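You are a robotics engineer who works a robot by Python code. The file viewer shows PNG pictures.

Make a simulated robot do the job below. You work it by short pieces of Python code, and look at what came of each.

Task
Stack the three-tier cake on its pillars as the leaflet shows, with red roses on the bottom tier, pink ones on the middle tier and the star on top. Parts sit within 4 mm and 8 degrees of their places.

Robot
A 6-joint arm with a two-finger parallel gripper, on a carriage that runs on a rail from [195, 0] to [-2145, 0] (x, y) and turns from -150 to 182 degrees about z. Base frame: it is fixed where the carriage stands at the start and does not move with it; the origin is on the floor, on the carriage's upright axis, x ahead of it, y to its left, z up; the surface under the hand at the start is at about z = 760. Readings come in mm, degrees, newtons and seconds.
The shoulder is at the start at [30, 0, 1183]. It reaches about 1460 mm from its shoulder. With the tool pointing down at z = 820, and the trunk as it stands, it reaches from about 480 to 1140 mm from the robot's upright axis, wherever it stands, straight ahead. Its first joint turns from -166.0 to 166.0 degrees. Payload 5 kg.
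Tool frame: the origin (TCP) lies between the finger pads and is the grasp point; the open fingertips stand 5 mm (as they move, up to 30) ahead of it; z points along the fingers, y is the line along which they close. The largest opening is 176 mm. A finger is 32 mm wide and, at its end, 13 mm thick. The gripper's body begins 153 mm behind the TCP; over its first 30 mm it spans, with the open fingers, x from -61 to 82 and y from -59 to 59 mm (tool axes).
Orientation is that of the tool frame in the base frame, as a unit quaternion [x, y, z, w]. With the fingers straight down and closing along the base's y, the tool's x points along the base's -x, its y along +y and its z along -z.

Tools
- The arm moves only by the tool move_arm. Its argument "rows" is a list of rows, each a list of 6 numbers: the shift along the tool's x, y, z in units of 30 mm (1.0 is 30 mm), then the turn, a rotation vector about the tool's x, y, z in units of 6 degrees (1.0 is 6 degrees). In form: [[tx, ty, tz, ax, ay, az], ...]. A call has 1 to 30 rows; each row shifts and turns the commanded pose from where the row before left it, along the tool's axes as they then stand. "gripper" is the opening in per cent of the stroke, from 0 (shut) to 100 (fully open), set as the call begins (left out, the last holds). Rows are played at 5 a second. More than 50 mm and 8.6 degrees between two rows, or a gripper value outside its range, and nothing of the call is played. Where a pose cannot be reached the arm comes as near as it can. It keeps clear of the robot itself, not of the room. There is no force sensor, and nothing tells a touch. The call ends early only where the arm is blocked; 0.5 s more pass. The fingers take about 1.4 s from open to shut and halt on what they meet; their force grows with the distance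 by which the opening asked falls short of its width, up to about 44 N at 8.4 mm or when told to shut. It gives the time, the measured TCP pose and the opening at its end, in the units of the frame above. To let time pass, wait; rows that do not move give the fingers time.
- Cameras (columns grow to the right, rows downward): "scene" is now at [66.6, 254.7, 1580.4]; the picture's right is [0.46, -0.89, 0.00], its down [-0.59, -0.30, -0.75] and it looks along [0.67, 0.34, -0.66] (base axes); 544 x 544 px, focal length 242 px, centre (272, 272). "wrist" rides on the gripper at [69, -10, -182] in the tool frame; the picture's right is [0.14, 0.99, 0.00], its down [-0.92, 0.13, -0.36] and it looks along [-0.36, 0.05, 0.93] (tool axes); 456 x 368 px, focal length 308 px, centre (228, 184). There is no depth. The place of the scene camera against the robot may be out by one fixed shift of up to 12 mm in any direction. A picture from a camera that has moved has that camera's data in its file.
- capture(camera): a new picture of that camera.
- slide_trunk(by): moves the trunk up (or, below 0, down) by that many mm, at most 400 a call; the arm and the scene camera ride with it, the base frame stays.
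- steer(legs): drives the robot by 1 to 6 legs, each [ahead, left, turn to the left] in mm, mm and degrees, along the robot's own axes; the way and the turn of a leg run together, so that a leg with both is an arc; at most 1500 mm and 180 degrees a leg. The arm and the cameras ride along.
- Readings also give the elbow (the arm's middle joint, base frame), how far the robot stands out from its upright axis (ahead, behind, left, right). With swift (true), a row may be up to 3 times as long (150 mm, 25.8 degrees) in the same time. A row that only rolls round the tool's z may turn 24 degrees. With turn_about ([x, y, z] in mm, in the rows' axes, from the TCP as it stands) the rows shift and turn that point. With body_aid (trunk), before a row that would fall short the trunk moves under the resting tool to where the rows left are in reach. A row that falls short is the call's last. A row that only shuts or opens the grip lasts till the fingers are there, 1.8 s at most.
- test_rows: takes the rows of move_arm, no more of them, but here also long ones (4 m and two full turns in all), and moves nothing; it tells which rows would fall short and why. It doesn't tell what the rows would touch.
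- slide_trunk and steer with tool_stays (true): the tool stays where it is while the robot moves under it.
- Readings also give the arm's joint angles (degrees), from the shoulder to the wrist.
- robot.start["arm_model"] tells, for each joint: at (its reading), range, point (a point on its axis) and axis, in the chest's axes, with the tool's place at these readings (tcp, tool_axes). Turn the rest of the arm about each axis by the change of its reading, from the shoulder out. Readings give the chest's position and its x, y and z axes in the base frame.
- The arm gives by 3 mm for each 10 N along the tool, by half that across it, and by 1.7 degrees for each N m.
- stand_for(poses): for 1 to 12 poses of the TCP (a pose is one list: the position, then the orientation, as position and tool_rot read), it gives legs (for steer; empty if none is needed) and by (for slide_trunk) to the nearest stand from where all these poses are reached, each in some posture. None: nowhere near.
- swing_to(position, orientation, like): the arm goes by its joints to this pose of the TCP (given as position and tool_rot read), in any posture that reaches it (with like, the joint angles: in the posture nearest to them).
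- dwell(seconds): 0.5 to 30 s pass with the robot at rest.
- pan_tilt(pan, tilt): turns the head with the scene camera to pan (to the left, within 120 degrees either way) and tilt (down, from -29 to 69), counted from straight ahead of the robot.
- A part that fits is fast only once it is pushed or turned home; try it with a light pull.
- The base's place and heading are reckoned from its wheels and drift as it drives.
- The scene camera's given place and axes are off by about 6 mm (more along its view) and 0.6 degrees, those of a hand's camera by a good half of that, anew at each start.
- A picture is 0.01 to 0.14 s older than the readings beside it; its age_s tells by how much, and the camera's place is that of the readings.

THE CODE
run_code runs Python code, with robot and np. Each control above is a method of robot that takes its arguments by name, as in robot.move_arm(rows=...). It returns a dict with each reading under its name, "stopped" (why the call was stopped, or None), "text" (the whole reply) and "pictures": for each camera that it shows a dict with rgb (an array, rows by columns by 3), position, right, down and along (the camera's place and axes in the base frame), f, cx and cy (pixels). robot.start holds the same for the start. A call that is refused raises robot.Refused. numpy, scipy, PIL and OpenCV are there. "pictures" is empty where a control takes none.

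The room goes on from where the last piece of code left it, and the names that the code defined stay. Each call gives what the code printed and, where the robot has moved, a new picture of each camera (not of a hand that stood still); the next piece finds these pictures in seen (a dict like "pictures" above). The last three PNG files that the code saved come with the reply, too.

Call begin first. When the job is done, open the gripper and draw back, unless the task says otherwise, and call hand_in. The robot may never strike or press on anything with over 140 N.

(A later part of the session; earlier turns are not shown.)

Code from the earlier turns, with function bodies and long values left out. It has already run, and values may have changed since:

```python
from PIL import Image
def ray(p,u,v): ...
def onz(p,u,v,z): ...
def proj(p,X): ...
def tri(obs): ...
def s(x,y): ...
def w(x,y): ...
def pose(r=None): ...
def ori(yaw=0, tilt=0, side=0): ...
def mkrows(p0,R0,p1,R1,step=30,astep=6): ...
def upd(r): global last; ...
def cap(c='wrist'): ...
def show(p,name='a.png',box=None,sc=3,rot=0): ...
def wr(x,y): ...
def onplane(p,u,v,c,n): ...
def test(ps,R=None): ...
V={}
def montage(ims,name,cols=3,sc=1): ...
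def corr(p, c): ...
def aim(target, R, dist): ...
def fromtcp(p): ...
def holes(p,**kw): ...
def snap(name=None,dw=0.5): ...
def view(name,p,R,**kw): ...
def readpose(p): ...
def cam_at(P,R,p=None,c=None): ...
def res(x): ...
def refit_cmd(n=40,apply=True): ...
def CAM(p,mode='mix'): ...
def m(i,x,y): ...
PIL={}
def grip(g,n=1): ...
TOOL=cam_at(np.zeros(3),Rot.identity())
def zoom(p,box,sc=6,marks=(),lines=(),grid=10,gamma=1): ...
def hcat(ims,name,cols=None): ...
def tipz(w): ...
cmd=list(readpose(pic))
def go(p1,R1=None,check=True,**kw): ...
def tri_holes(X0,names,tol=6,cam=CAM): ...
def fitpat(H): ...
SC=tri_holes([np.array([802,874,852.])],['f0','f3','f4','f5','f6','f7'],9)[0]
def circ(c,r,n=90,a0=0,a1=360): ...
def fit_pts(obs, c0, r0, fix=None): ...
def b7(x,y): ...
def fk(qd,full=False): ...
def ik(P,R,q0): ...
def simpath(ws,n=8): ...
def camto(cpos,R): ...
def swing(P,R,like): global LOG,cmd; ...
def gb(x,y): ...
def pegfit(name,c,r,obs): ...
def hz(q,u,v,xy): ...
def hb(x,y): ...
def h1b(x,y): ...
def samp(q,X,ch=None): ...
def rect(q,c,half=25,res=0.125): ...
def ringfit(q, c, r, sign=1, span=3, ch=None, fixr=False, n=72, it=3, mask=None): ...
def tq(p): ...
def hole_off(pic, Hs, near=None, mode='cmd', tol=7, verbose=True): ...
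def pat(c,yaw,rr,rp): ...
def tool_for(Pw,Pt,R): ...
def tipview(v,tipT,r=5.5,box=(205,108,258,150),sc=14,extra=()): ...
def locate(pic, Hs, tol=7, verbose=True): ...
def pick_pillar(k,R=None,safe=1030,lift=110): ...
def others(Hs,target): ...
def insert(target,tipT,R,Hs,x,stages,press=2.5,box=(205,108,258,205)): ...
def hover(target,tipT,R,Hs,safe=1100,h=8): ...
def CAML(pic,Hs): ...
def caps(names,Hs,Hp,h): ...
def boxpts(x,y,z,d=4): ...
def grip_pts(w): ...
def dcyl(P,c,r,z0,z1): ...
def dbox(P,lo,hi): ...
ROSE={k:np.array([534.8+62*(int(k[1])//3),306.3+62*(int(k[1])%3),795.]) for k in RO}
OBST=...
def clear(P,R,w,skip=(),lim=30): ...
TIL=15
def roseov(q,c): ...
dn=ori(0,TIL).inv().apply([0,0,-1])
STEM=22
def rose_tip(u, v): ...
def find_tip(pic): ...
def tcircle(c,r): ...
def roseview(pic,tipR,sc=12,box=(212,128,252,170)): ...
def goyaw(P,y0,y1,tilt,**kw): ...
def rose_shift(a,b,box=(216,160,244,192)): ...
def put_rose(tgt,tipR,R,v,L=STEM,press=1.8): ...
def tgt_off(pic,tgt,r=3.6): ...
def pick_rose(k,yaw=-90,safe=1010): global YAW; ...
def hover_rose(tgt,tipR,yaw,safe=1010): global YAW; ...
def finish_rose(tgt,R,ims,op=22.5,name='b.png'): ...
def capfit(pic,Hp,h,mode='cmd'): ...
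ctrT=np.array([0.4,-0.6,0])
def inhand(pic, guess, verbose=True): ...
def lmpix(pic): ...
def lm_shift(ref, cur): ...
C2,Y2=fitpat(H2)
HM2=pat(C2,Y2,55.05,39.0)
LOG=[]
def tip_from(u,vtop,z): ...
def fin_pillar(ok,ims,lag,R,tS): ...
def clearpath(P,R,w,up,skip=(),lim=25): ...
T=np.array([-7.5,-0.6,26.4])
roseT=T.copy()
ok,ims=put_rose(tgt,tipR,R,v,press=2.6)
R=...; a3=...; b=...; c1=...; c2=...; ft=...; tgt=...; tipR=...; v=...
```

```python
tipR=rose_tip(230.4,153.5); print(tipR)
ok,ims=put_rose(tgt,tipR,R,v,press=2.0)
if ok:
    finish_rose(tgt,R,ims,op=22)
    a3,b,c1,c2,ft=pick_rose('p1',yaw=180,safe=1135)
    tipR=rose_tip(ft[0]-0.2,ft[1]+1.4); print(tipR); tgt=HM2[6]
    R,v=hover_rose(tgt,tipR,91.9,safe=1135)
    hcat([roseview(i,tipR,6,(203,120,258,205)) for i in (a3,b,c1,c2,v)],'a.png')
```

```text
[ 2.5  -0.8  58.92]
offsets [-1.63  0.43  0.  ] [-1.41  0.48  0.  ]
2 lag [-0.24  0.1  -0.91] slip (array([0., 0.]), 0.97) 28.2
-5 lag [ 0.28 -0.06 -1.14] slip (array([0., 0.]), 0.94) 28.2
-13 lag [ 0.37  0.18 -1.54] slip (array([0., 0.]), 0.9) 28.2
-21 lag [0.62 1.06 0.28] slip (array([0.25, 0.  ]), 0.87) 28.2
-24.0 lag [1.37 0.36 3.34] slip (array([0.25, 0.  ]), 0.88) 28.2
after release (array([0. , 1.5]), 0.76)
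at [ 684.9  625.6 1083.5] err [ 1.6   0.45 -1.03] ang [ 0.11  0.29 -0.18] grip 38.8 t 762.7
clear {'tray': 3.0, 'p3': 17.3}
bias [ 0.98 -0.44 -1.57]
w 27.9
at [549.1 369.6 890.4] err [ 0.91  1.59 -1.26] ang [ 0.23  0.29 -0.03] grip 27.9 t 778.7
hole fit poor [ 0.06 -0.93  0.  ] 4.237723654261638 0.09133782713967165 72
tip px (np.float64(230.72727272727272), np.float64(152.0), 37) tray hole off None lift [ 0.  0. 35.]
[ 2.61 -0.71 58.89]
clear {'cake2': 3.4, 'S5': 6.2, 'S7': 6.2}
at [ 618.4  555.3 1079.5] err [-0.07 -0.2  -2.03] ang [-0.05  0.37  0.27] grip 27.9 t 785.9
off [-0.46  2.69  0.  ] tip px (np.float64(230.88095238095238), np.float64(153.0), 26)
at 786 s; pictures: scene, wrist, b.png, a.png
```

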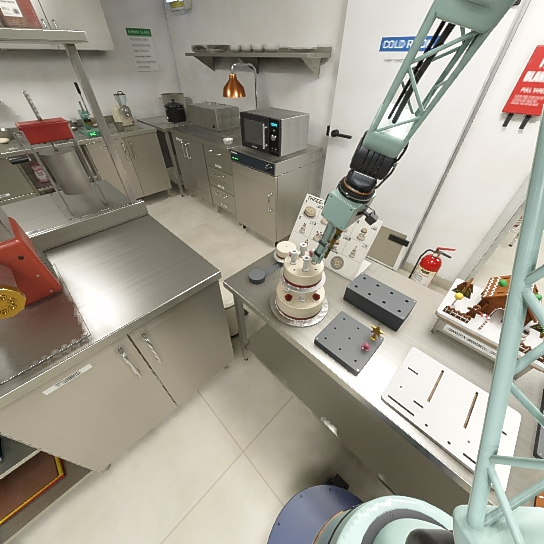

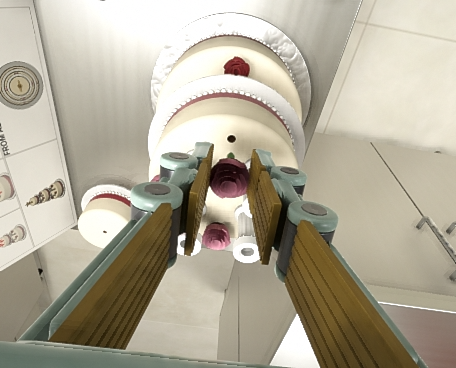

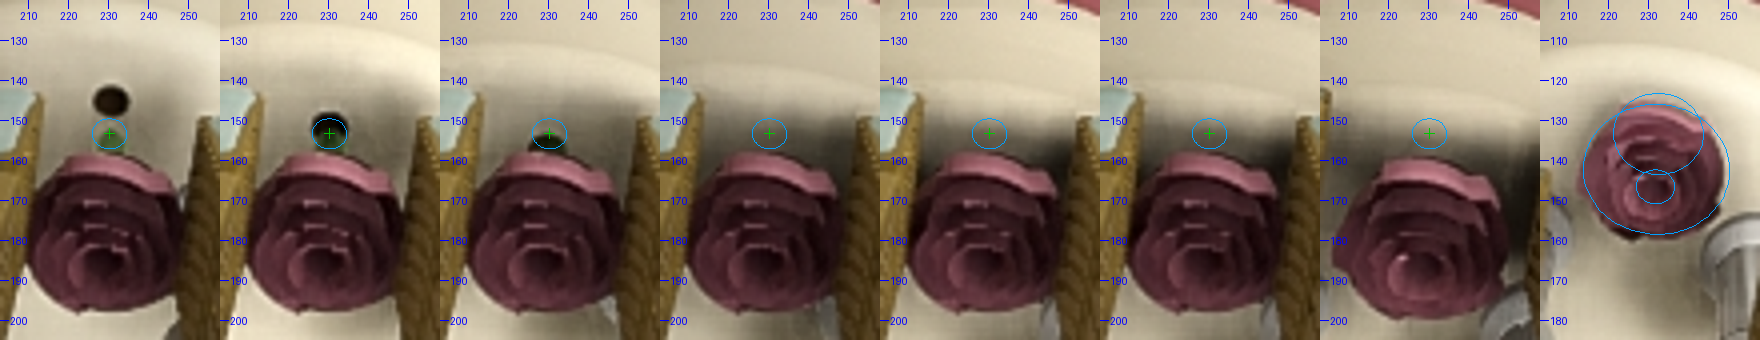

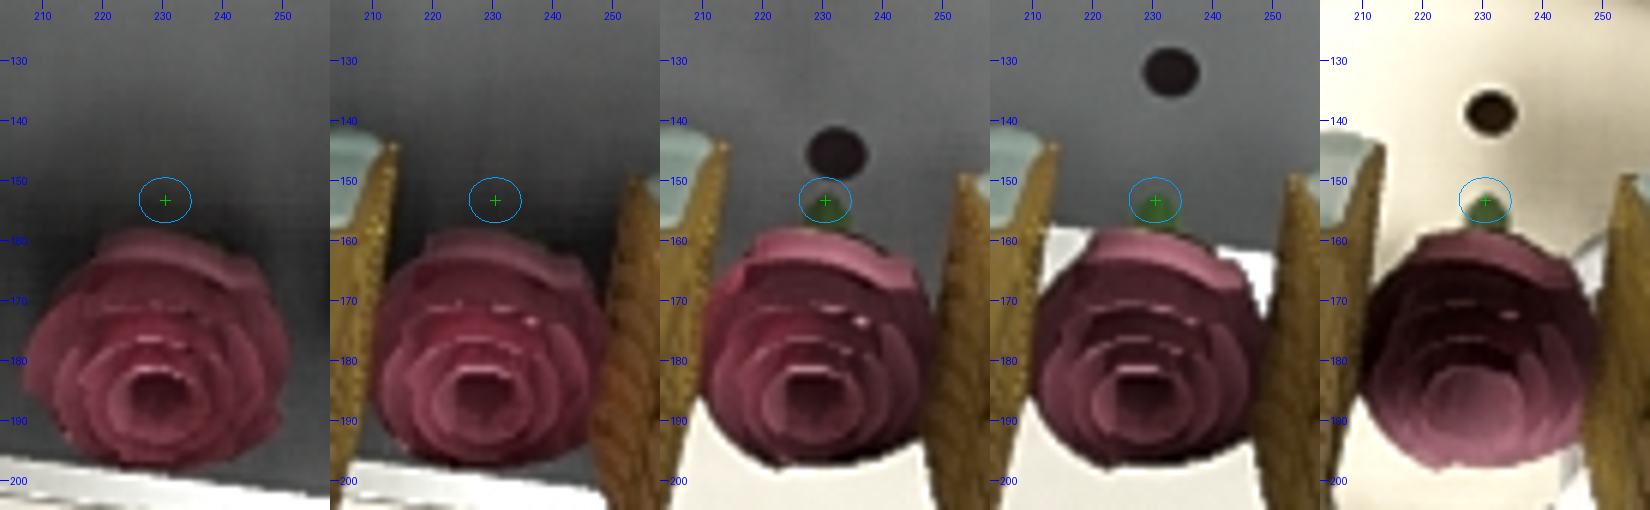

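```python
print(np.array([readpose(p)[0]-p['cp'] for p in LOG[-8:]]))
cmd[0]=cmd[0]+[0,0,-1.4]
for p in LOG: p['cp']=p['cp']+[0,0,-1.4]
HM2[:,2]=994.3; tgt=HM2[6]
ok,ims=put_rose(tgt,tipR,R,v,press=2.2)
if ok:
    finish_rose(tgt,R,ims,op=22)
    a3,b,c1,c2,ft=pick_rose('p3',yaw=180,safe=1135)
    tipR=rose_tip(ft[0]-0.2,ft[1]+1.4); print(tipR); tgt=HM2[4]
    R,v=hover_rose(tgt,tipR,1.9,safe=1135)
    hcat([roseview(i,tipR,6,(203,120,258,205)) for i in (a3,b,c1,c2,v)],'a.png')
```

```text
[[ 0.93  0.48 -0.88]
 [ 1.34 -0.47 -1.49]
 [ 0.62 -0.4  -1.65]
 [ 0.28 -0.19 -0.77]
 [ 0.28 -0.24 -0.77]
 [ 0.52  0.8  -2.19]
 [ 0.8   0.78 -1.91]
 [-0.27  0.73 -2.65]]
offsets [-0.35  1.79  0.  ] [-0.6   1.52  0.  ]
2 lag [0.69 0.34 0.15] slip (array([0., 0.]), 0.96) 27.9
-5 lag [-0.02  0.13 -0.63] slip (array([0., 0.]), 0.92) 27.9
-13 lag [-0.22  0.07 -1.24] slip (array([0., 0.]), 0.83) 27.9
-21 lag [ 0.7  -0.5  -0.17] slip (array([0., 0.]), 0.77) 27.9
-24.2 lag [0.3  0.31 2.72] slip (array([0., 0.]), 0.76) 27.9
after release (array([0.5 , 0.25]), 0.62)
at [ 619.9  558.1 1083.7] err [ 1.9   0.94 -0.96] ang [0.11 0.05 0.23] grip 39.0 t 799.4
clear {'tray': 3.0, 'star': 8.4}
bias [ 0.63  0.1  -0.12]
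w 28.1
at [609.1 304.9 888.9] err [-1.33 -0.73 -1.74] ang [-0.1   0.06  0.13] grip 28.1 t 815.6
tip px (np.float64(230.79166666666666), np.float64(153.0), 36) tray hole off [ 0.28 -0.06  0.  ] lift [ 0.  0. 35.]
[ 1.72 -0.53 59.13]
clear {'cake2': 4.1, 'S3': 7.1, 'S5': 7.1}
at [ 550.2  622.7 1081.9] err [1.92 1.16 0.04] ang [-0.04  0.18  0.17] grip 28.1 t 825.7
off [-1.29  0.62  0.  ] tip px (np.float64(230.38235294117646), np.float64(153.0), 23)
at 826 s; pictures: scene, wrist, b.png, a.png
```

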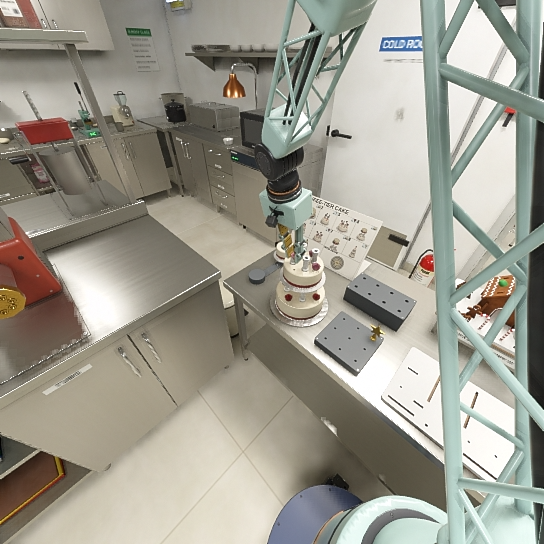

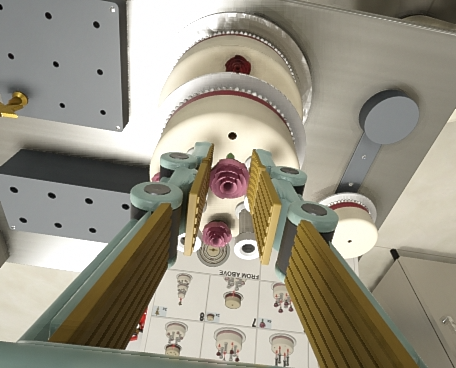

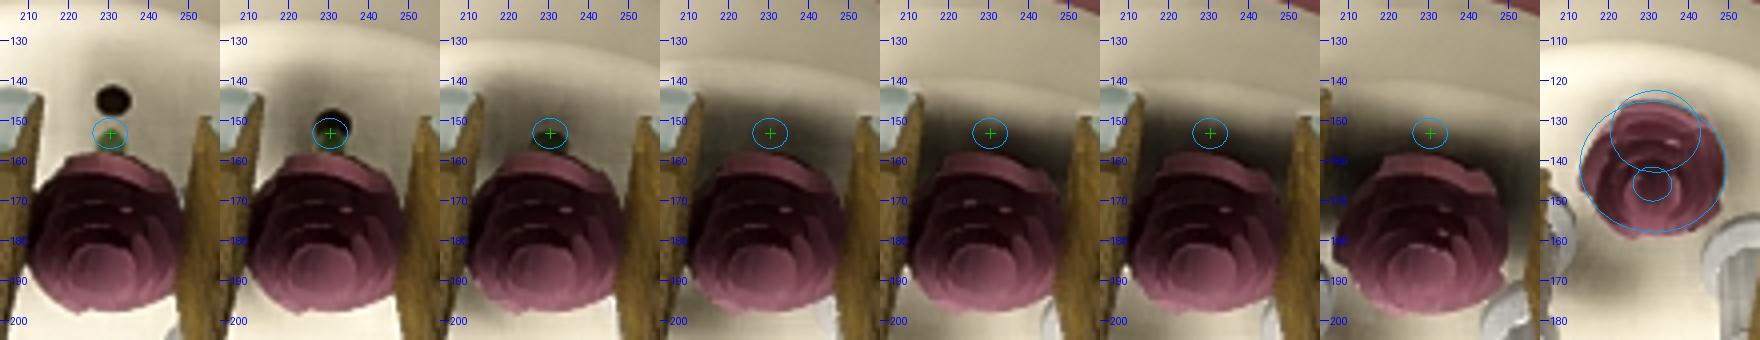

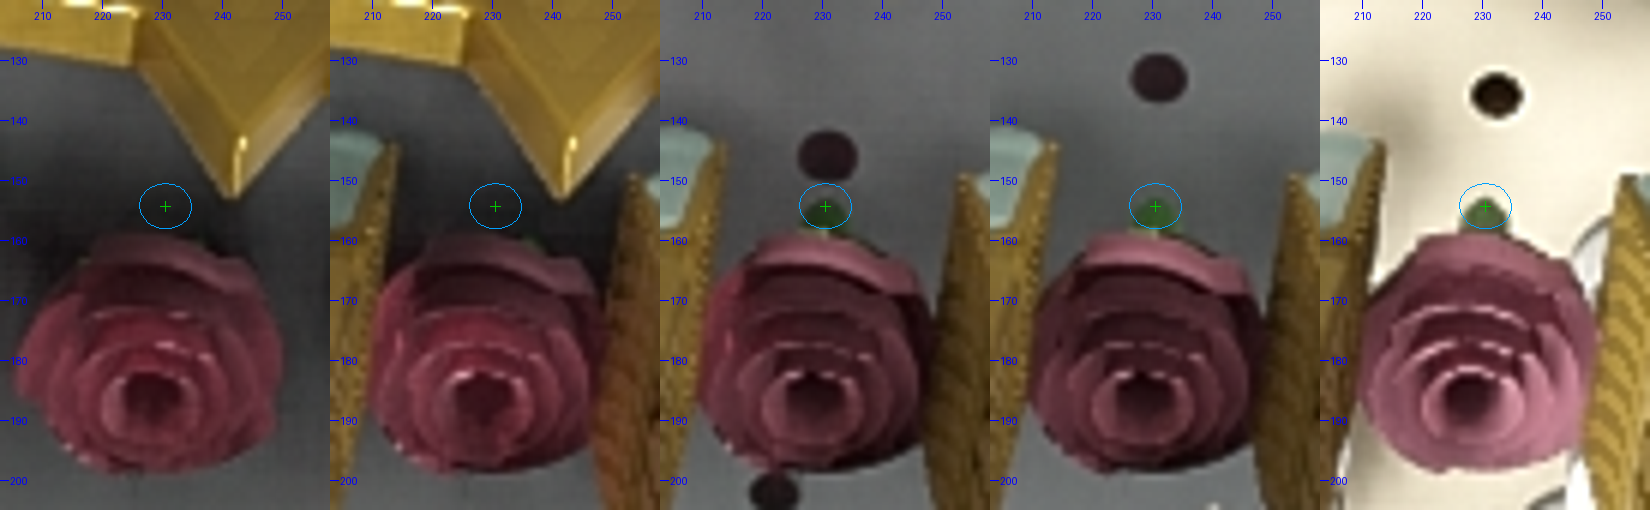

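```python
ok,ims=put_rose(tgt,tipR,R,v,press=2.2)
if ok:
    finish_rose(tgt,R,ims,op=22)
    go([cmd[0][0],cmd[0][1],1140],verbose=False)
    go([C2[0],C2[1],1140],ori(2),grip=75); YAW=2
    a=view('n1',[C2[0],C2[1],1115],ori(2),step=10); q=capfit(a,HM2[1::2],55); print(readpose(a)[0]-a['cp'])
    b=view('n2',[C2[0],C2[1],1098],ori(2),step=6); q=capfit(b,HM2[1::2],55); print(readpose(b)[0]-b['cp'])
    zoom(q,(120,40,340,260),5,grid=0,lines=[proj(q,circ(X+[0,0,55],r)) for X in HM2[1::2] for r in (13,7.9)]+[proj(q,circ(X+[0,0,17],15.5)) for X in HM2[::2]]).save('a.png')
```

```text
offsets [-1.29  0.62  0.  ] [-1.6   0.69  0.  ]
2 lag [ 1.74 -0.18 -1.07] slip (array([0., 0.]), 0.98) 28.1
-5 lag [ 1.44  0.7  -1.23] slip (array([0., 0.]), 0.96) 28.1
-13 lag [ 1.61 -0.35 -0.57] slip (array([0., 0.]), 0.9) 28.1
-21 lag [1.96 0.4  0.08] slip (array([0., 0.]), 0.88) 28.1
-24.2 lag [ 1.66 -0.05  2.45] slip (array([0., 0.]), 0.88) 28.1
after release (array([0.  , 0.75]), 0.81)
at [ 548.8  621.7 1084.7] err [ 1.96 -0.49  0.04] ang [-0.03  0.18  0.06] grip 38.7 t 839.1
at [ 619.1  623.3 1138.6] err [ 2.15  0.04 -1.4 ] ang [-0.13  0.8   0.06] grip 132.0 t 841.6
at [ 619.6  623.9 1114.5] err [ 2.65  0.64 -0.5 ] ang [0.11 0.23 0.06] grip 131.6 t 842.5
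  outer [-1.89  0.76] 13.43 0.1 50  socket [-2.77  0.45] 5.98 0.09 61
  outer [-2.44  1.33] 13.06 0.13 61  socket [-1.73  0.82] 6.77 0.38 71
  outer [-2.28  1.02] 13.04 0.16 69  socket [-1.53  0.38] 7.0 0.37 71
  outer [-1.13  0.16] 13.85 0.25 36  socket [-2.85  0.34] 6.14 0.1 43
[ 2.49 -0.55 -0.68]
at [ 619.8  623.1 1096.2] err [ 2.85 -0.16 -1.8 ] ang [-0.    0.23  0.06] grip 131.6 t 844.0
  outer [-1.84  0.8 ] 13.13 0.19 65  socket [-0.88  0.89] 7.25 0.33 72
  outer [-2.56  1.43] 12.98 0.17 69  socket [-1.51  0.94] 7.12 0.31 72
  outer [-2.21  0.8 ] 12.92 0.18 72  socket [-1.67 -0.01] 7.18 0.27 71
  outer [-1.81  0.21] 13.07 0.1 44  socket [-0.91 -0.26] 7.18 0.38 62
[ 2.49  0.78 -1.77]
at 845 s; pictures: scene, wrist, b.png, a.png
```

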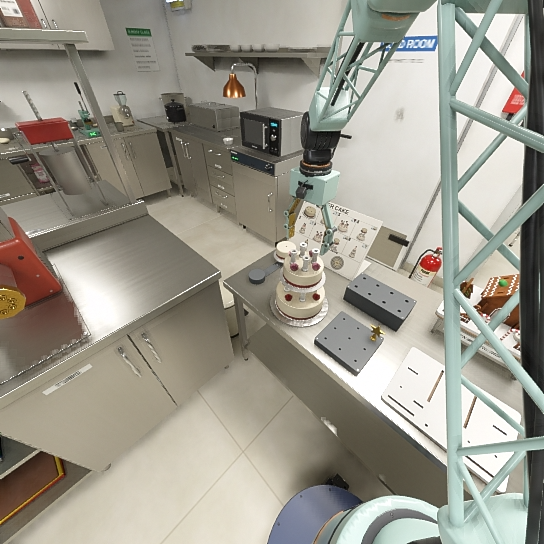

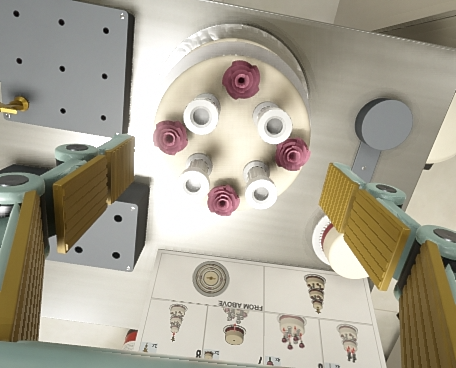

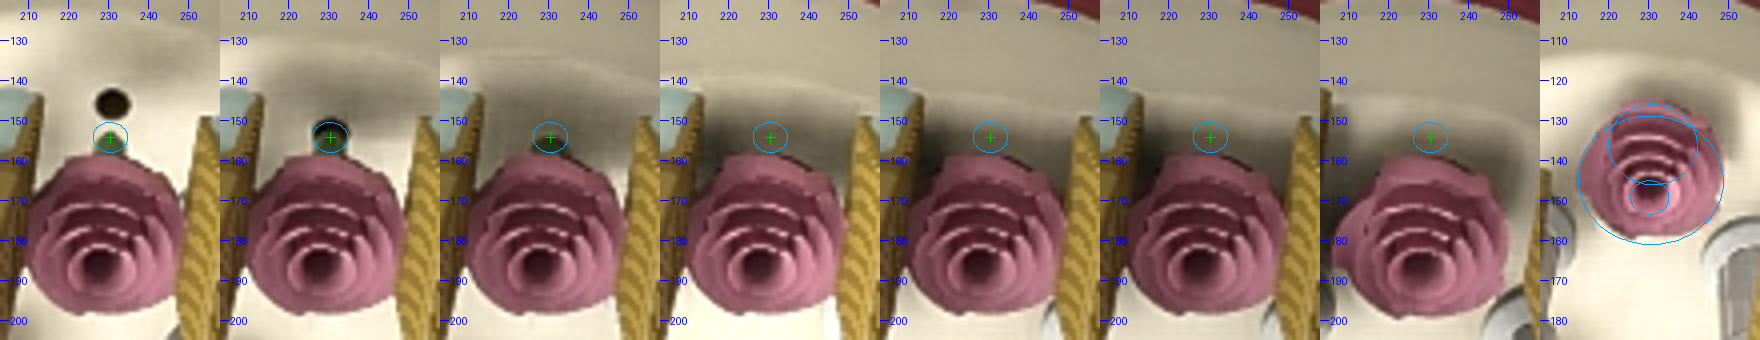

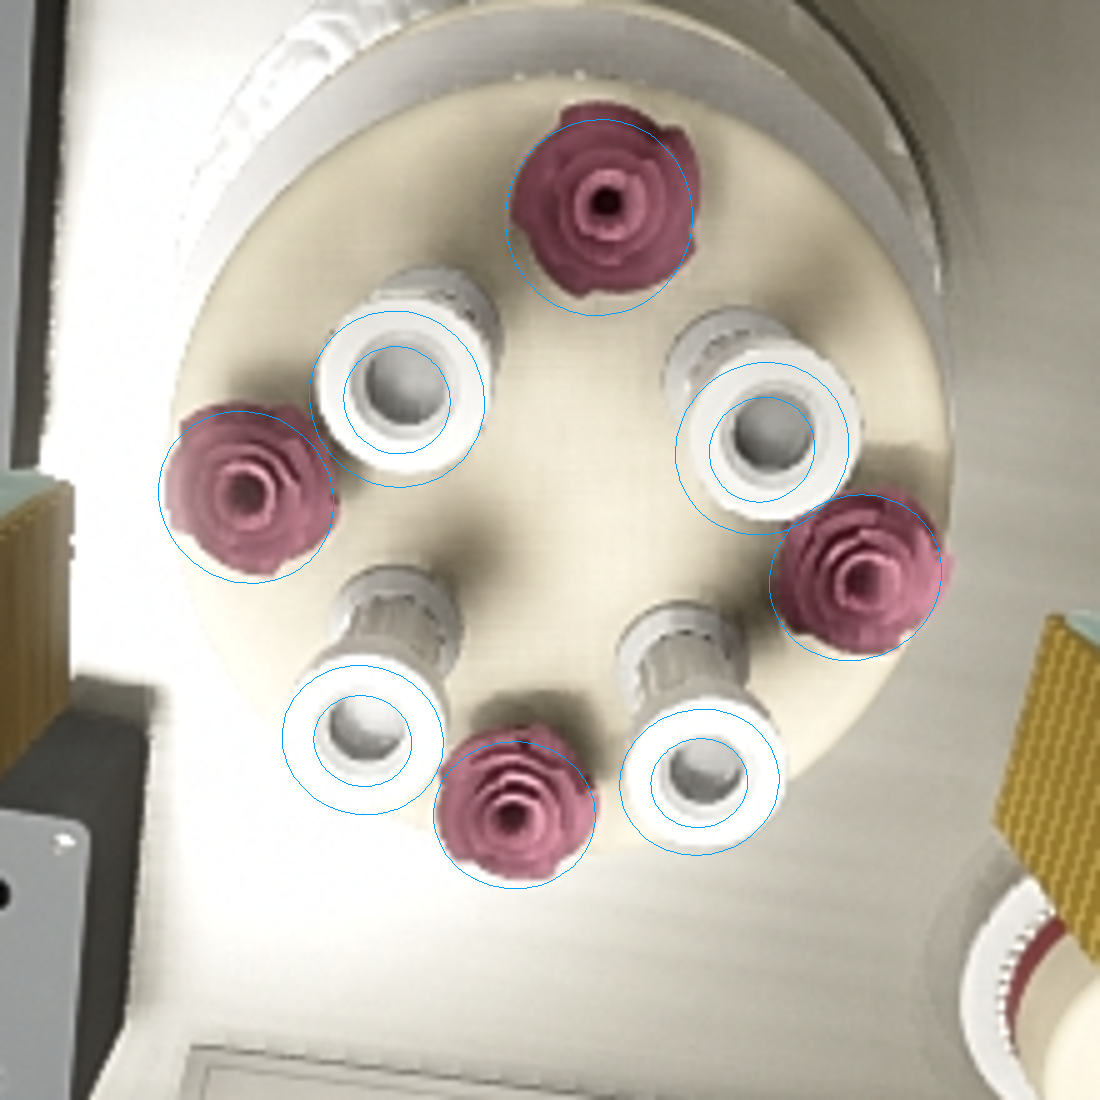

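```python
refit_cmd(n=4)
def capmean(pic):
    q=CAM(pic,'cmd'); o=[]
    for X in HM2[1::2]:
        c,r,e,n=ringfit(q,X+[0,0,55],13,span=2.5,fixr=True); o.append(c[:2]-X[:2]); 
    print(np.array(o).round(2).tolist()); return np.mean(o,0)
co1=capmean(V['n1']);co2=capmean(V['n2']); print(co1,co2)
R=ori(0); YAW=0
print(clearpath(np.array([SC[0],SC[1],838]),R,132,300,skip=['small'],lim=60))
go([C2[0],C2[1],1140],R,verbose=False); go([SC[0],SC[1],1140],R,verbose=False)
def topfit(pic,mode='cmd'):
    q=CAM(pic,mode); c,r,e,n=ringfit(q,SC,3.6,sign=-1,span=3.5,it=4); print('hole',c-SC,round(r,2),round(e,2),n,'read',readpose(pic)[0]-pic['cp']); return c-SC
a=view('p',[SC[0],SC[1],910],R); o=topfit(a)
P=tool_for([SC[0],SC[1],838],ctrT,R)
b=view('p',P+o+[0,0,25],R,step=12); o=topfit(b)
c_=view('p',P+o,R,step=6); o2=topfit(c_)
q=CAM(c_,'cmd'); zoom(q,(90,50,370,300),4,grid=0,lines=[proj(q,circ(SC+o2+[0,0,-6],50)),proj(q,circ([*(SC+o2)[:2],794],64.5))]).save('a.png')
```

```text
G [ 1.94 -0.12 -0.8   0.01  0.19  0.1 ] res [0.47 0.57 0.65 0.03 0.02 0.03]
[[-0.64, 0.5], [-0.78, 1.09], [-0.52, 0.96], [-0.59, 0.28]]
[[-0.46, 0.59], [-0.92, 1.19], [-0.54, 0.8], [-0.33, 0.27]]
[-0.63  0.71] [-0.56  0.71]
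{}
at [800.8 870.4 909.2] err [ 0.1  -1.58 -0.8 ] ang [ 0.    0.11 -0.23] grip 131.6 t 850.5
hole [-1.45 -0.77  0.  ] 3.69 0.1 72 read [ 0.64  0.36 -0.61]
at [799.8 872.2 861.7] err [ 0.15  0.39 -1.3 ] ang [ 0.    0.11 -0.23] grip 131.6 t 852.3
hole [-1.56 -0.54  0.  ] 3.74 0.09 72 read [ 1.03 -0.12 -0.58]
at [799.6 871.6 836.8] err [ 0.06 -0.44 -1.2 ] ang [ 0.    0.11 -0.23] grip 131.6 t 854.4
hole [-0.87 -0.18  0.  ] 3.76 0.0 72 read [ 0.12 -0.51  0.16]
at 855 s; pictures: scene, wrist, a.png
```

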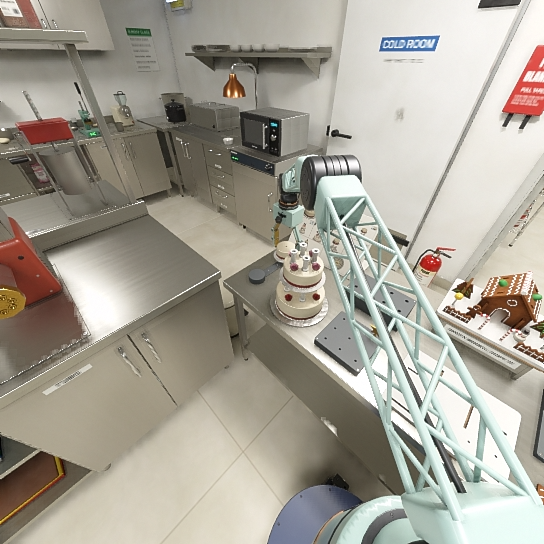

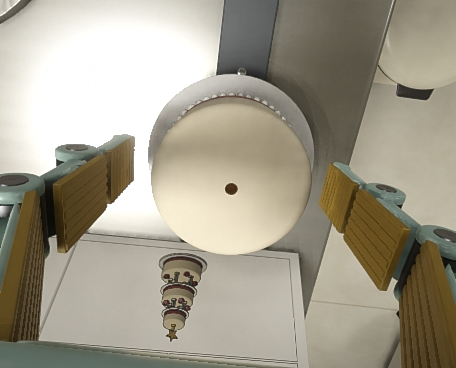

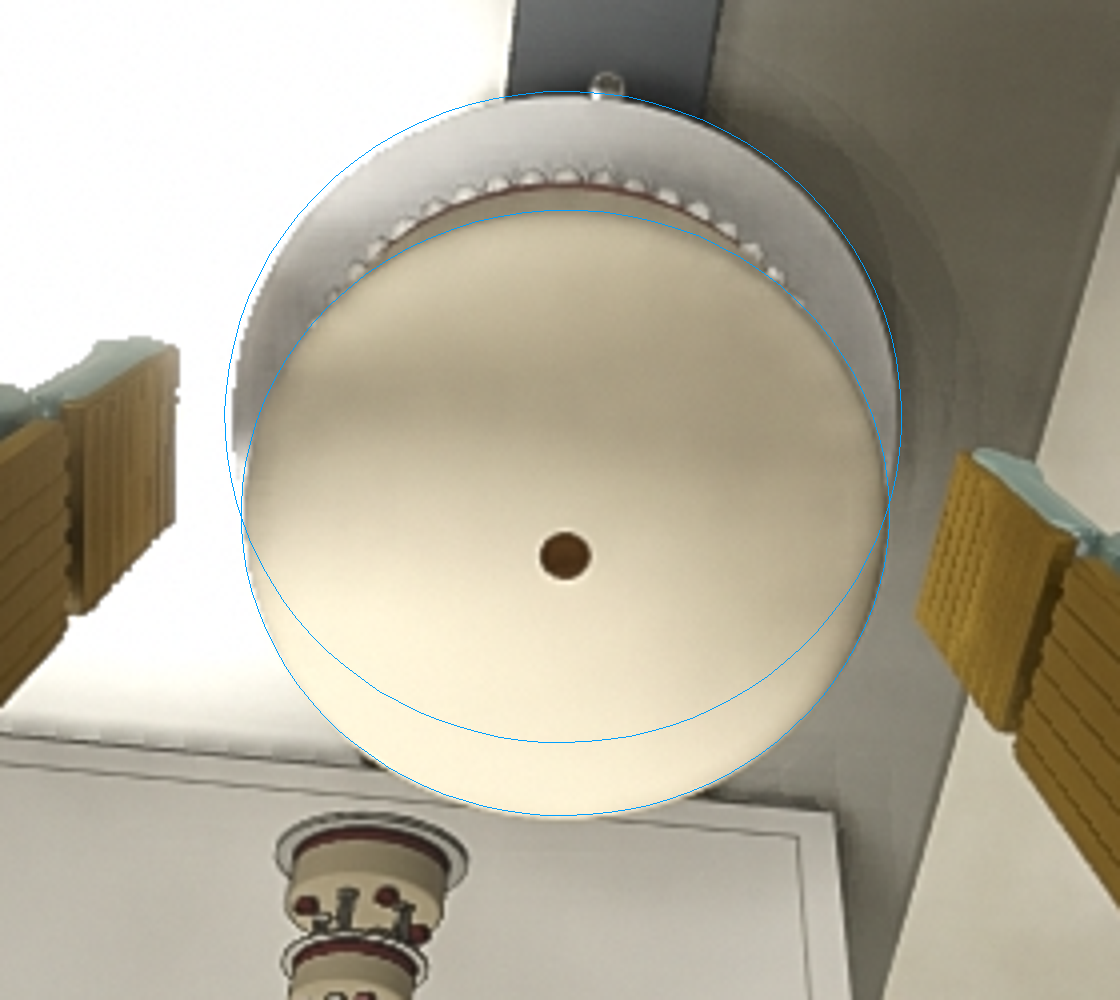

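```python
def tophand(pic):
    t=tq(pic); c,r,e,n=ringfit(t,[0.2,-0.5,-10.6],3.7,sign=-1,span=3,it=4)
    c2,r2,e2,n2=ringfit(t,[0.2,-0.5,43.6],63.7,sign=1,span=2.5,fixr=True,mask=lambda a:(a<55)|(a>305))
    print('hole in hand',c,round(r,2),'board',c2,round(e2,2),n2); return c
tophand(c_)
print('w',grip(54.0,4)); a=snap(); tophand(a)
b=view('p',cmd[0]+[0,0,6],R,step=1.5); tophand(b)
b=view('p',cmd[0]+[0,0,14],R,step=3); tophand(b)
upd(robot.dwell(seconds=1.5)); b2=snap(); th=tophand(b2)
hcat([zoom(i,(130,60,335,270),3,grid=0) for i in (c_,a,b2)],'a.png')
```

```text
hole in hand [ -0.14  -0.26 -10.6 ] 3.76 board [-0.3 -0.4 43.6] 0.01 14
w 100.0
hole in hand [ -0.1   -0.75 -10.6 ] 3.77 board [-0.31 -0.91 43.6 ] 0.05 14
at [799.6 871.5 841.9] err [ 0.06 -0.54 -2.1 ] ang [ 0.    0.   -0.23] grip 100.0 t 858.7
hole in hand [ -0.1   -0.76 -10.6 ] 3.77 board [-0.31 -0.92 43.6 ] 0.01 14
at [799.3 871.6 858.5] err [-0.24 -0.44  0.5 ] ang [ 0.    0.11 -0.23] grip 100.0 t 860.5
hole in hand [ -0.1   -0.75 -10.6 ] 3.78 board [-0.33 -0.89 43.6 ] 0.01 14
hole in hand [ -0.1   -0.74 -10.6 ] 3.77 board [-0.33 -0.9  43.6 ] 0.0 14
at 863 s; pictures: scene, wrist, a.png
```

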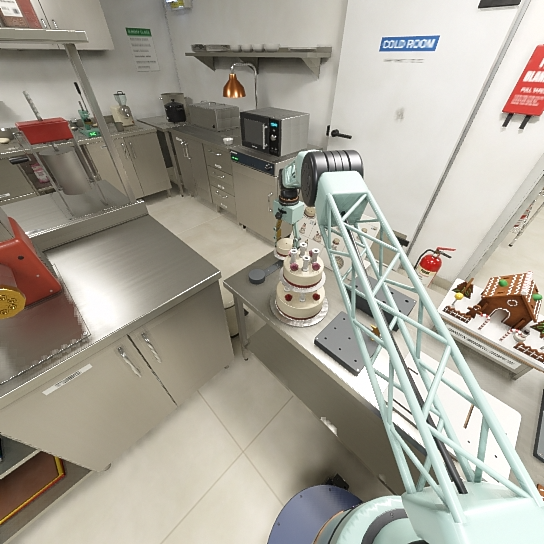

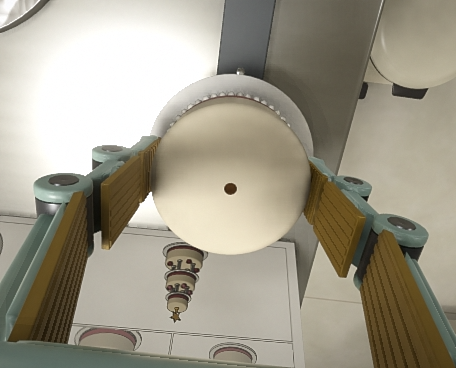

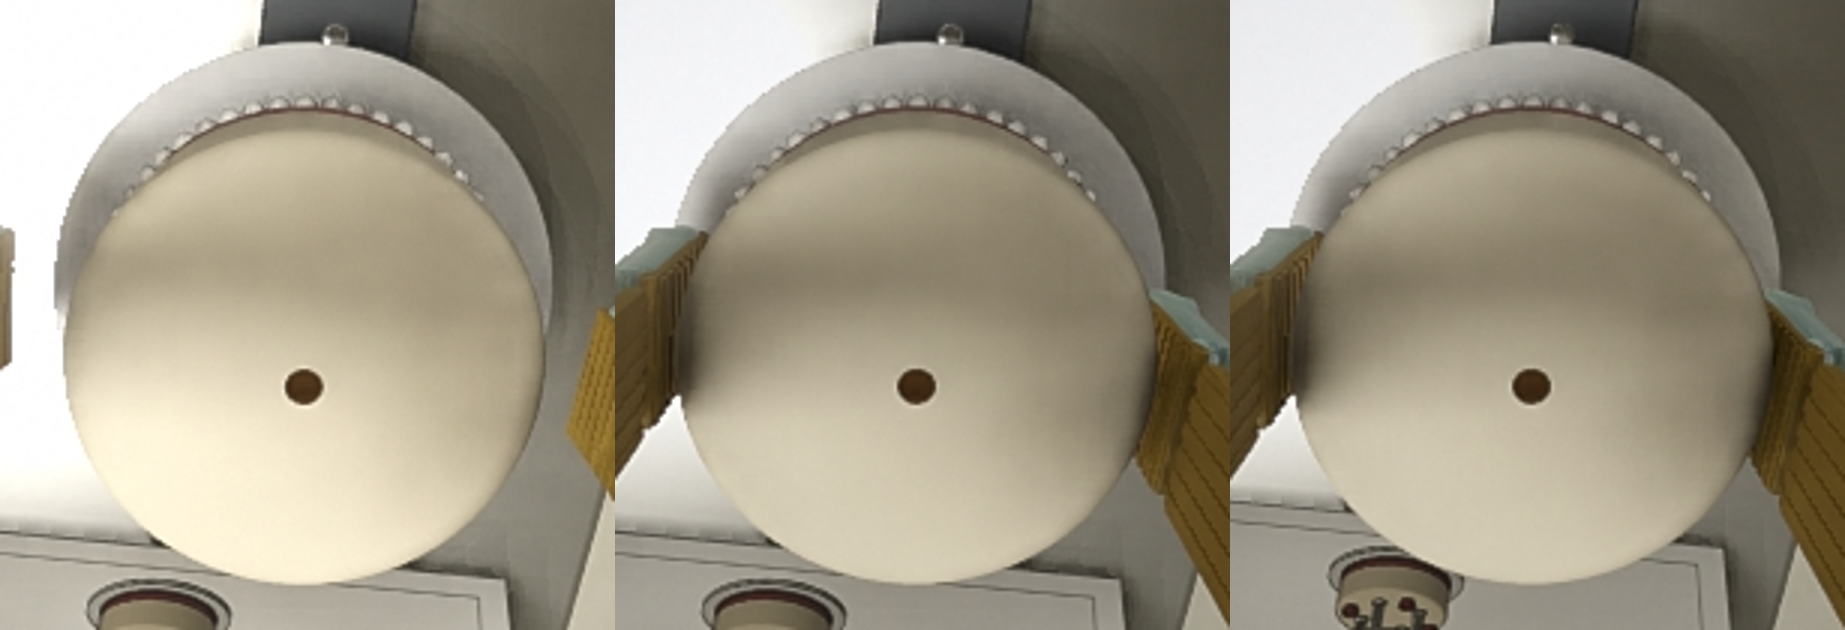

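```python
go([cmd[0][0],cmd[0][1],1140],R,step=12); a=snap(); tophand(a)
R=ori(2.0); YAW=2
baseT=np.array([-0.28,-0.87,47.3]); seat=np.array([C2[0]-0.6,C2[1]+0.7,1049.4])
P=tool_for(seat,baseT,R); print(P)
go([P[0],P[1],1140],R,step=12); a=snap(); tophand(a)
LM=[(np.array([534.8+62*i,306.3+62*j,795.]),3.9) for i in range(3) for j in (1,2)]+[(np.r_[PIL[k][:2],842],6) for k in ('l3','s3','l2')]
lm_shift(V['n1'],V['n2'])
b=view('p',P+[0,0,20],R,step=6); tophand(b); print(readpose(b)[0]-b['cp']); s1=lm_shift(V['n1'],b); s2=lm_shift(V['n2'],b)
q=CAM(b,'cmd'); zoom(q,(0,0,456,368),3,grid=0,marks=[m_ for m_ in lmpix(b) if m_ is not None],lines=[proj(q,circ([*seat[:2],931],90)),proj(q,circ([*seat[:2],988],75))]).save('b.png')
```

```text
at [ 798.1  871.  1141.6] err [-1.44 -1.04  1.6 ] ang [ 0.11  0.   -0.23] grip 100.0 t 868.1
hole in hand [ -0.11  -0.74 -10.6 ] 3.67 board [-0.67 -1.22 43.6 ] 0.22 10
[ 616.04  624.82 1096.7 ]
at [ 616.6  624.6 1140.6] err [ 0.56 -0.22  0.6 ] ang [ 0.23  0.23 -0.28] grip 100.0 t 874.2
hole in hand [ -0.09  -0.73 -10.6 ] 3.61 board [-0.26  1.42 43.6 ] 0.39 14
shift [ 0.06  0.01 -0.53  0.01] n 9 res 0.2
at [ 617.2  624.2 1117.5] err [ 1.16 -0.62  0.8 ] ang [ 0.11  0.35 -0.28] grip 100.0 t 875.8
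hole in hand [ -0.1   -0.73 -10.6 ] 3.61 board [-0.27  1.18 43.6 ] 0.26 14
[ 0.55 -0.24  0.63]
shift [-1.69  0.29  0.81 -0.19] n 6 res 0.18
shift [-1.78  0.15  1.02 -0.19] n 6 res 0.21
at 876 s; pictures: scene, wrist, b.png
```

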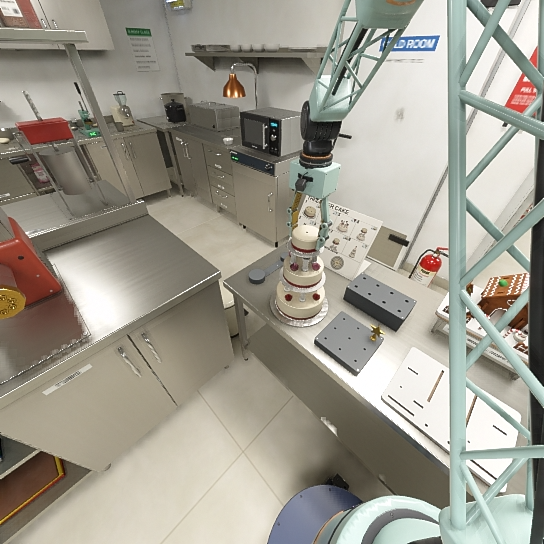

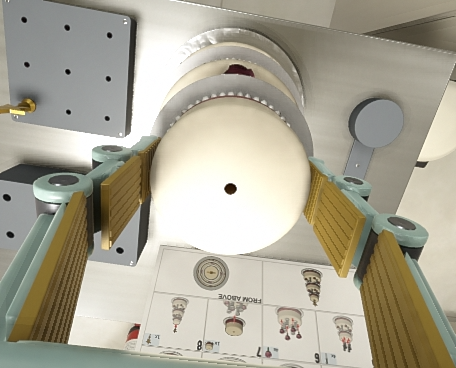

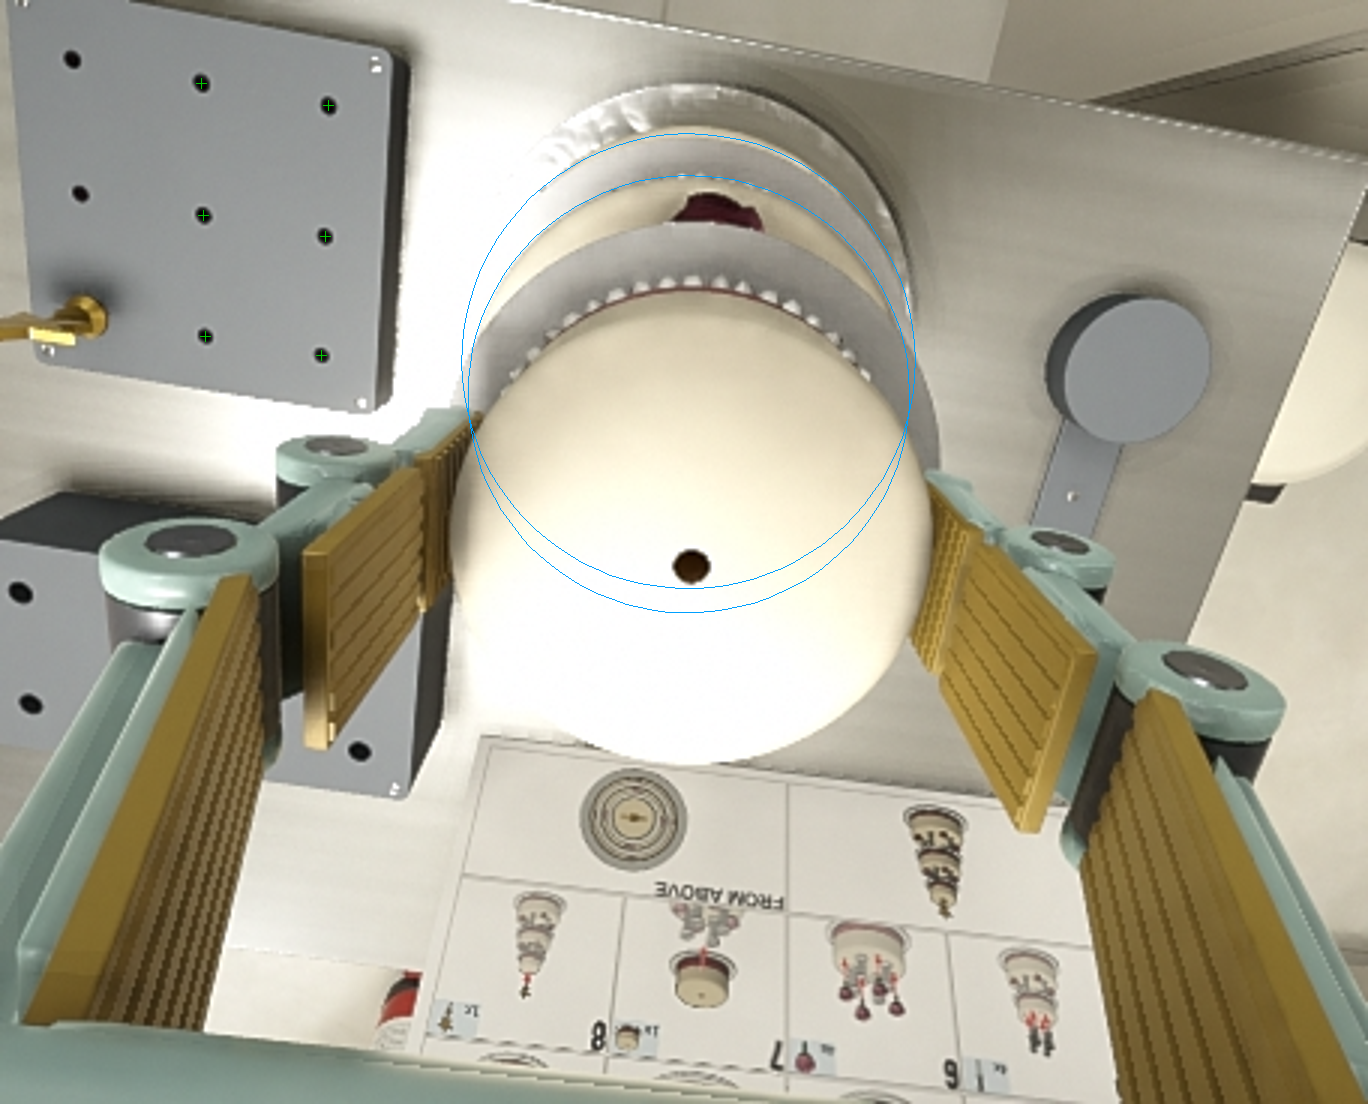

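```python
def midrim(pic):
    q=CAM(pic,'cmd'); out=[]
    for z,r,sg,ch in ((931,90,1,(-1,0,1.2)),(988,75,1,(1,0,-1))):
        c,rr,e,n=ringfit(q,[seat[0],seat[1],z],r,sign=sg,span=4,ch=np.array(ch)*3,fixr=True,n=240,it=4,mask=lambda a:(a>140)&(a<220)); out.append((c[:2]-seat[:2]).round(2).tolist()+[round(e,2),int(n)])
    print(out)
for i in (V['n1'],V['n2'],b): midrim(i)
c_=view('p',P+[0,0,12],R,step=3); midrim(c_); print(readpose(c_)[0]-c_['cp']); lm_shift(V['n2'],c_)
ims=[]
for i in (V['n2'],c_):
    q=CAM(i,'cmd'); ims.append(Image.fromarray(rect(q,[seat[0]-55,seat[1],1005],45,0.12)))
hcat(ims,'a.png')
```

```text
[[0.95, 0.59, np.float64(0.33), 53], [0.16, -0.0, np.float64(0.1), 53]]
[[0.42, 0.68, np.float64(0.25), 53], [-0.04, -0.06, np.float64(0.1), 53]]
[[1.6, 0.36, np.float64(0.35), 53], [0.77, -0.23, np.float64(0.1), 53]]
at [ 616.8  624.5 1110.3] err [ 0.76 -0.32  1.6 ] ang [ 0.11  0.35 -0.28] grip 100.0 t 877.2
[[1.23, 0.08, np.float64(0.36), 53], [0.57, -0.52, np.float64(0.1), 53]]
[0.47 0.16 1.53]
shift [-1.71  0.38  0.53 -0.15] n 7 res 0.18
at 878 s; pictures: scene, wrist, a.png
```

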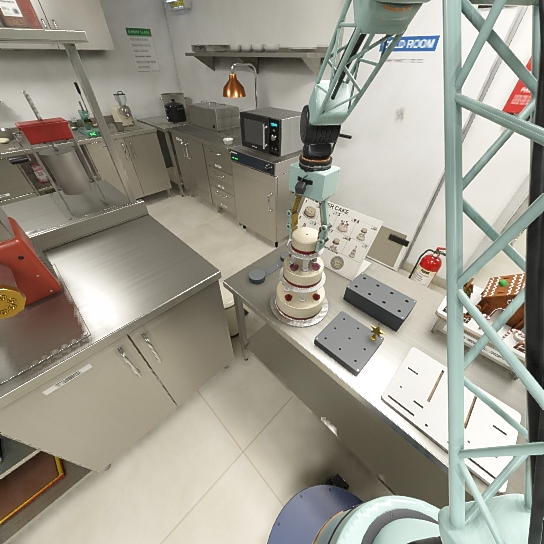

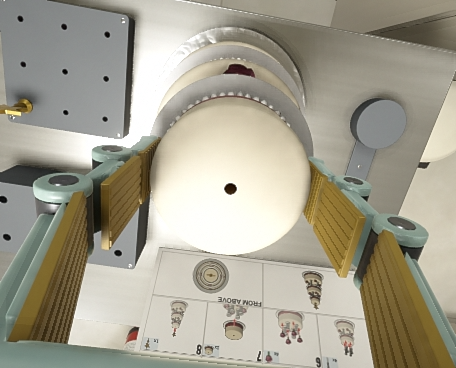

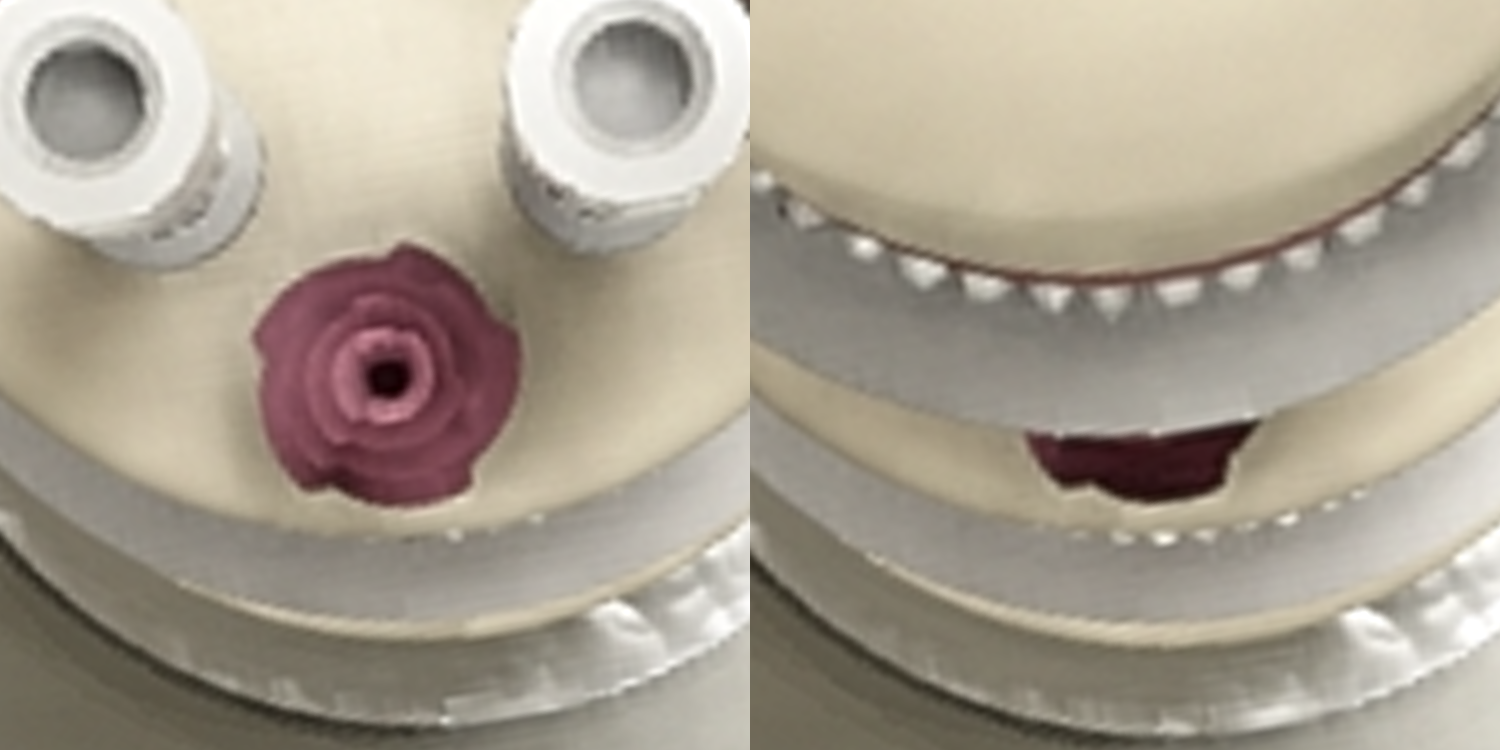

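```python
P=P+[0.3,-0.5,-0.7]
for d in (10,6,3,0.8,-1.5,-3):
    c_=view('p',P+[0,0,d],R,step=1.5,verbose=False); print('d',d); s1=lm_shift(V['n2'],c_); rd=readpose(c_)[0]-c_['cp']; print('read',rd); h=tophand(c_)
    if d>0 and (s1[2]>2.6 or np.linalg.norm(h-th)>0.7): print('resists'); break
```

```text
d 10
shift [-1.79 -0.37  0.49 -0.16] n 7 res 0.21
read [ 0.11 -0.89 -0.13]
hole in hand [ -0.1   -0.73 -10.6 ] 3.61 board [-0.23  1.19 43.6 ] 0.24 14
d 6
shift [-1.56 -0.18 -0.06 -0.16] n 7 res 0.15
read [ 0.14 -0.56  0.56]
hole in hand [ -0.1   -0.74 -10.6 ] 3.63 board [-0.05  1.43 43.6 ] 0.22 13
d 3
shift [-2.59 -0.23  0.25 -0.16] n 7 res 0.22
read [-1.23 -0.44 -0.12]
hole in hand [  0.03  -0.75 -10.6 ] 3.61 board [-0.13  1.53 43.6 ] 0.22 14
d 0.8
shift [-2.49  0.01  2.28 -0.18] n 7 res 0.17
read [-1.22 -0.49  2.03]
hole in hand [  0.03  -0.75 -10.6 ] 3.6 board [-0.14  1.52 43.6 ] 0.22 14
d -1.5
shift [-2.3   0.07  4.31 -0.16] n 7 res 0.15
read [-1.04 -0.27  4.28]
hole in hand [  0.03  -0.75 -10.6 ] 3.62 board [-0.19  1.49 43.6 ] 0.27 14
d -3
shift [-2.21  0.08  5.79 -0.17] n 7 res 0.17
read [-1.07 -0.27  5.79]
hole in hand [  0.02  -0.75 -10.6 ] 3.63 board [-0.17  1.49 43.6 ] 0.26 13
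at 885 s; pictures: scene, wrist
```

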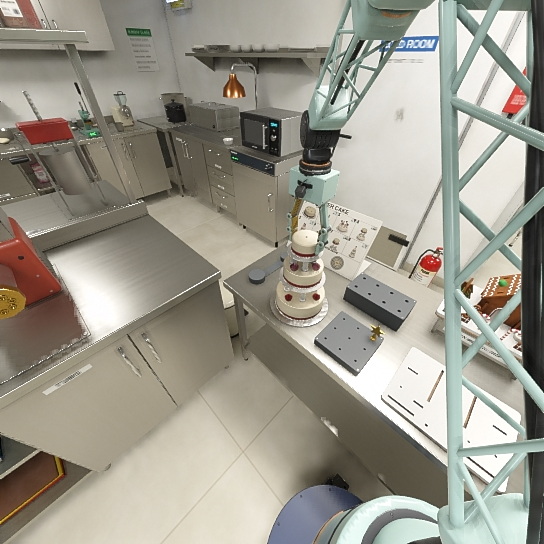

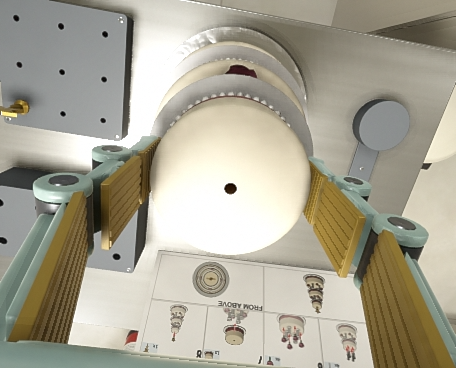

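```python
go(P+[-0.8,0,2],R,step=1.5,verbose=False); a=snap(); tophand(a); print(readpose(a)[0])
print(grip(75,3)); a=snap(); tophand(a); print(readpose(a)[0])
go(cmd[0]+[0,0,25],R,step=6,verbose=False); go(cmd[0]+[0,0,60],R,step=15,verbose=False)
view('t0',[600,624,1190],ori(0)); view('t1',[616,605,1190],ori(90)); view('t2',[635,624,1190],ori(170)); view('t3',[616,640,1190],ori(80,-10))
TC=tri_holes([np.array([C2[0],C2[1],1108.])],['t0','t1','t2','t3'],9,cam=lambda p:CAM(p,'read'))[0]
go([616,620,1200],ori(40))
R=ori(40,80); Pl=camto([400,440,1045],R); print(Pl)
q=ik(Pl+[0,0,150],R,[-20,30,0,130,20,-80,10]);print(q,fk(q,True)[2]); qh=q
```

```text
hole in hand [  0.02  -0.75 -10.6 ] 3.64 board [-0.19  1.68 43.6 ] 0.28 14
[ 615.33  623.95 1098.87]
132.3
hole in hand [ -0.95  -0.02 -10.6 ] 3.65 board [-0.62  1.79 43.6 ] 0.38 17
[ 614.71  623.69 1098.36]
at [ 600.2  624.  1190.9] err [0.2 0.  0.9] ang [ 0.23  0.23 -0.11] grip 132.3 t 891.1
at [ 616.6  604.7 1190.4] err [ 0.6 -0.3  0.4] ang [0.16 0.32 0.08] grip 132.3 t 894.7
at [ 636.2  623.3 1190.1] err [ 1.2 -0.7  0.1] ang [0.02 0.23 0.02] grip 132.3 t 897.9
at [ 615.4  639.4 1190.4] err [-0.6 -0.6  0.4] ang [-0.08  0.26 -0.2 ] grip 132.3 t 901.6
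[ 616.84  623.92 1108.65] 4 err 0.9 dia 7.4
at [ 617.2  619.  1200.1] err [ 1.2 -1.   0.1] ang [-0.08  0.22 -0.01] grip 132.3 t 903.8
[ 539.1   571.21 1081.17]
[-28.69  24.54   0.   154.07  28.57 -78.78  -0.68] [[ 152.96   19.02 1008.  ]
 [ 152.96   18.98 1186.  ]
 [ 267.1   307.95 1758.27]
 [ 284.98  353.19 1608.9 ]
 [ 287.85  360.46 1289.03]
 [ 340.71  404.7  1276.84]]
at 904 s; pictures: scene, wrist
```

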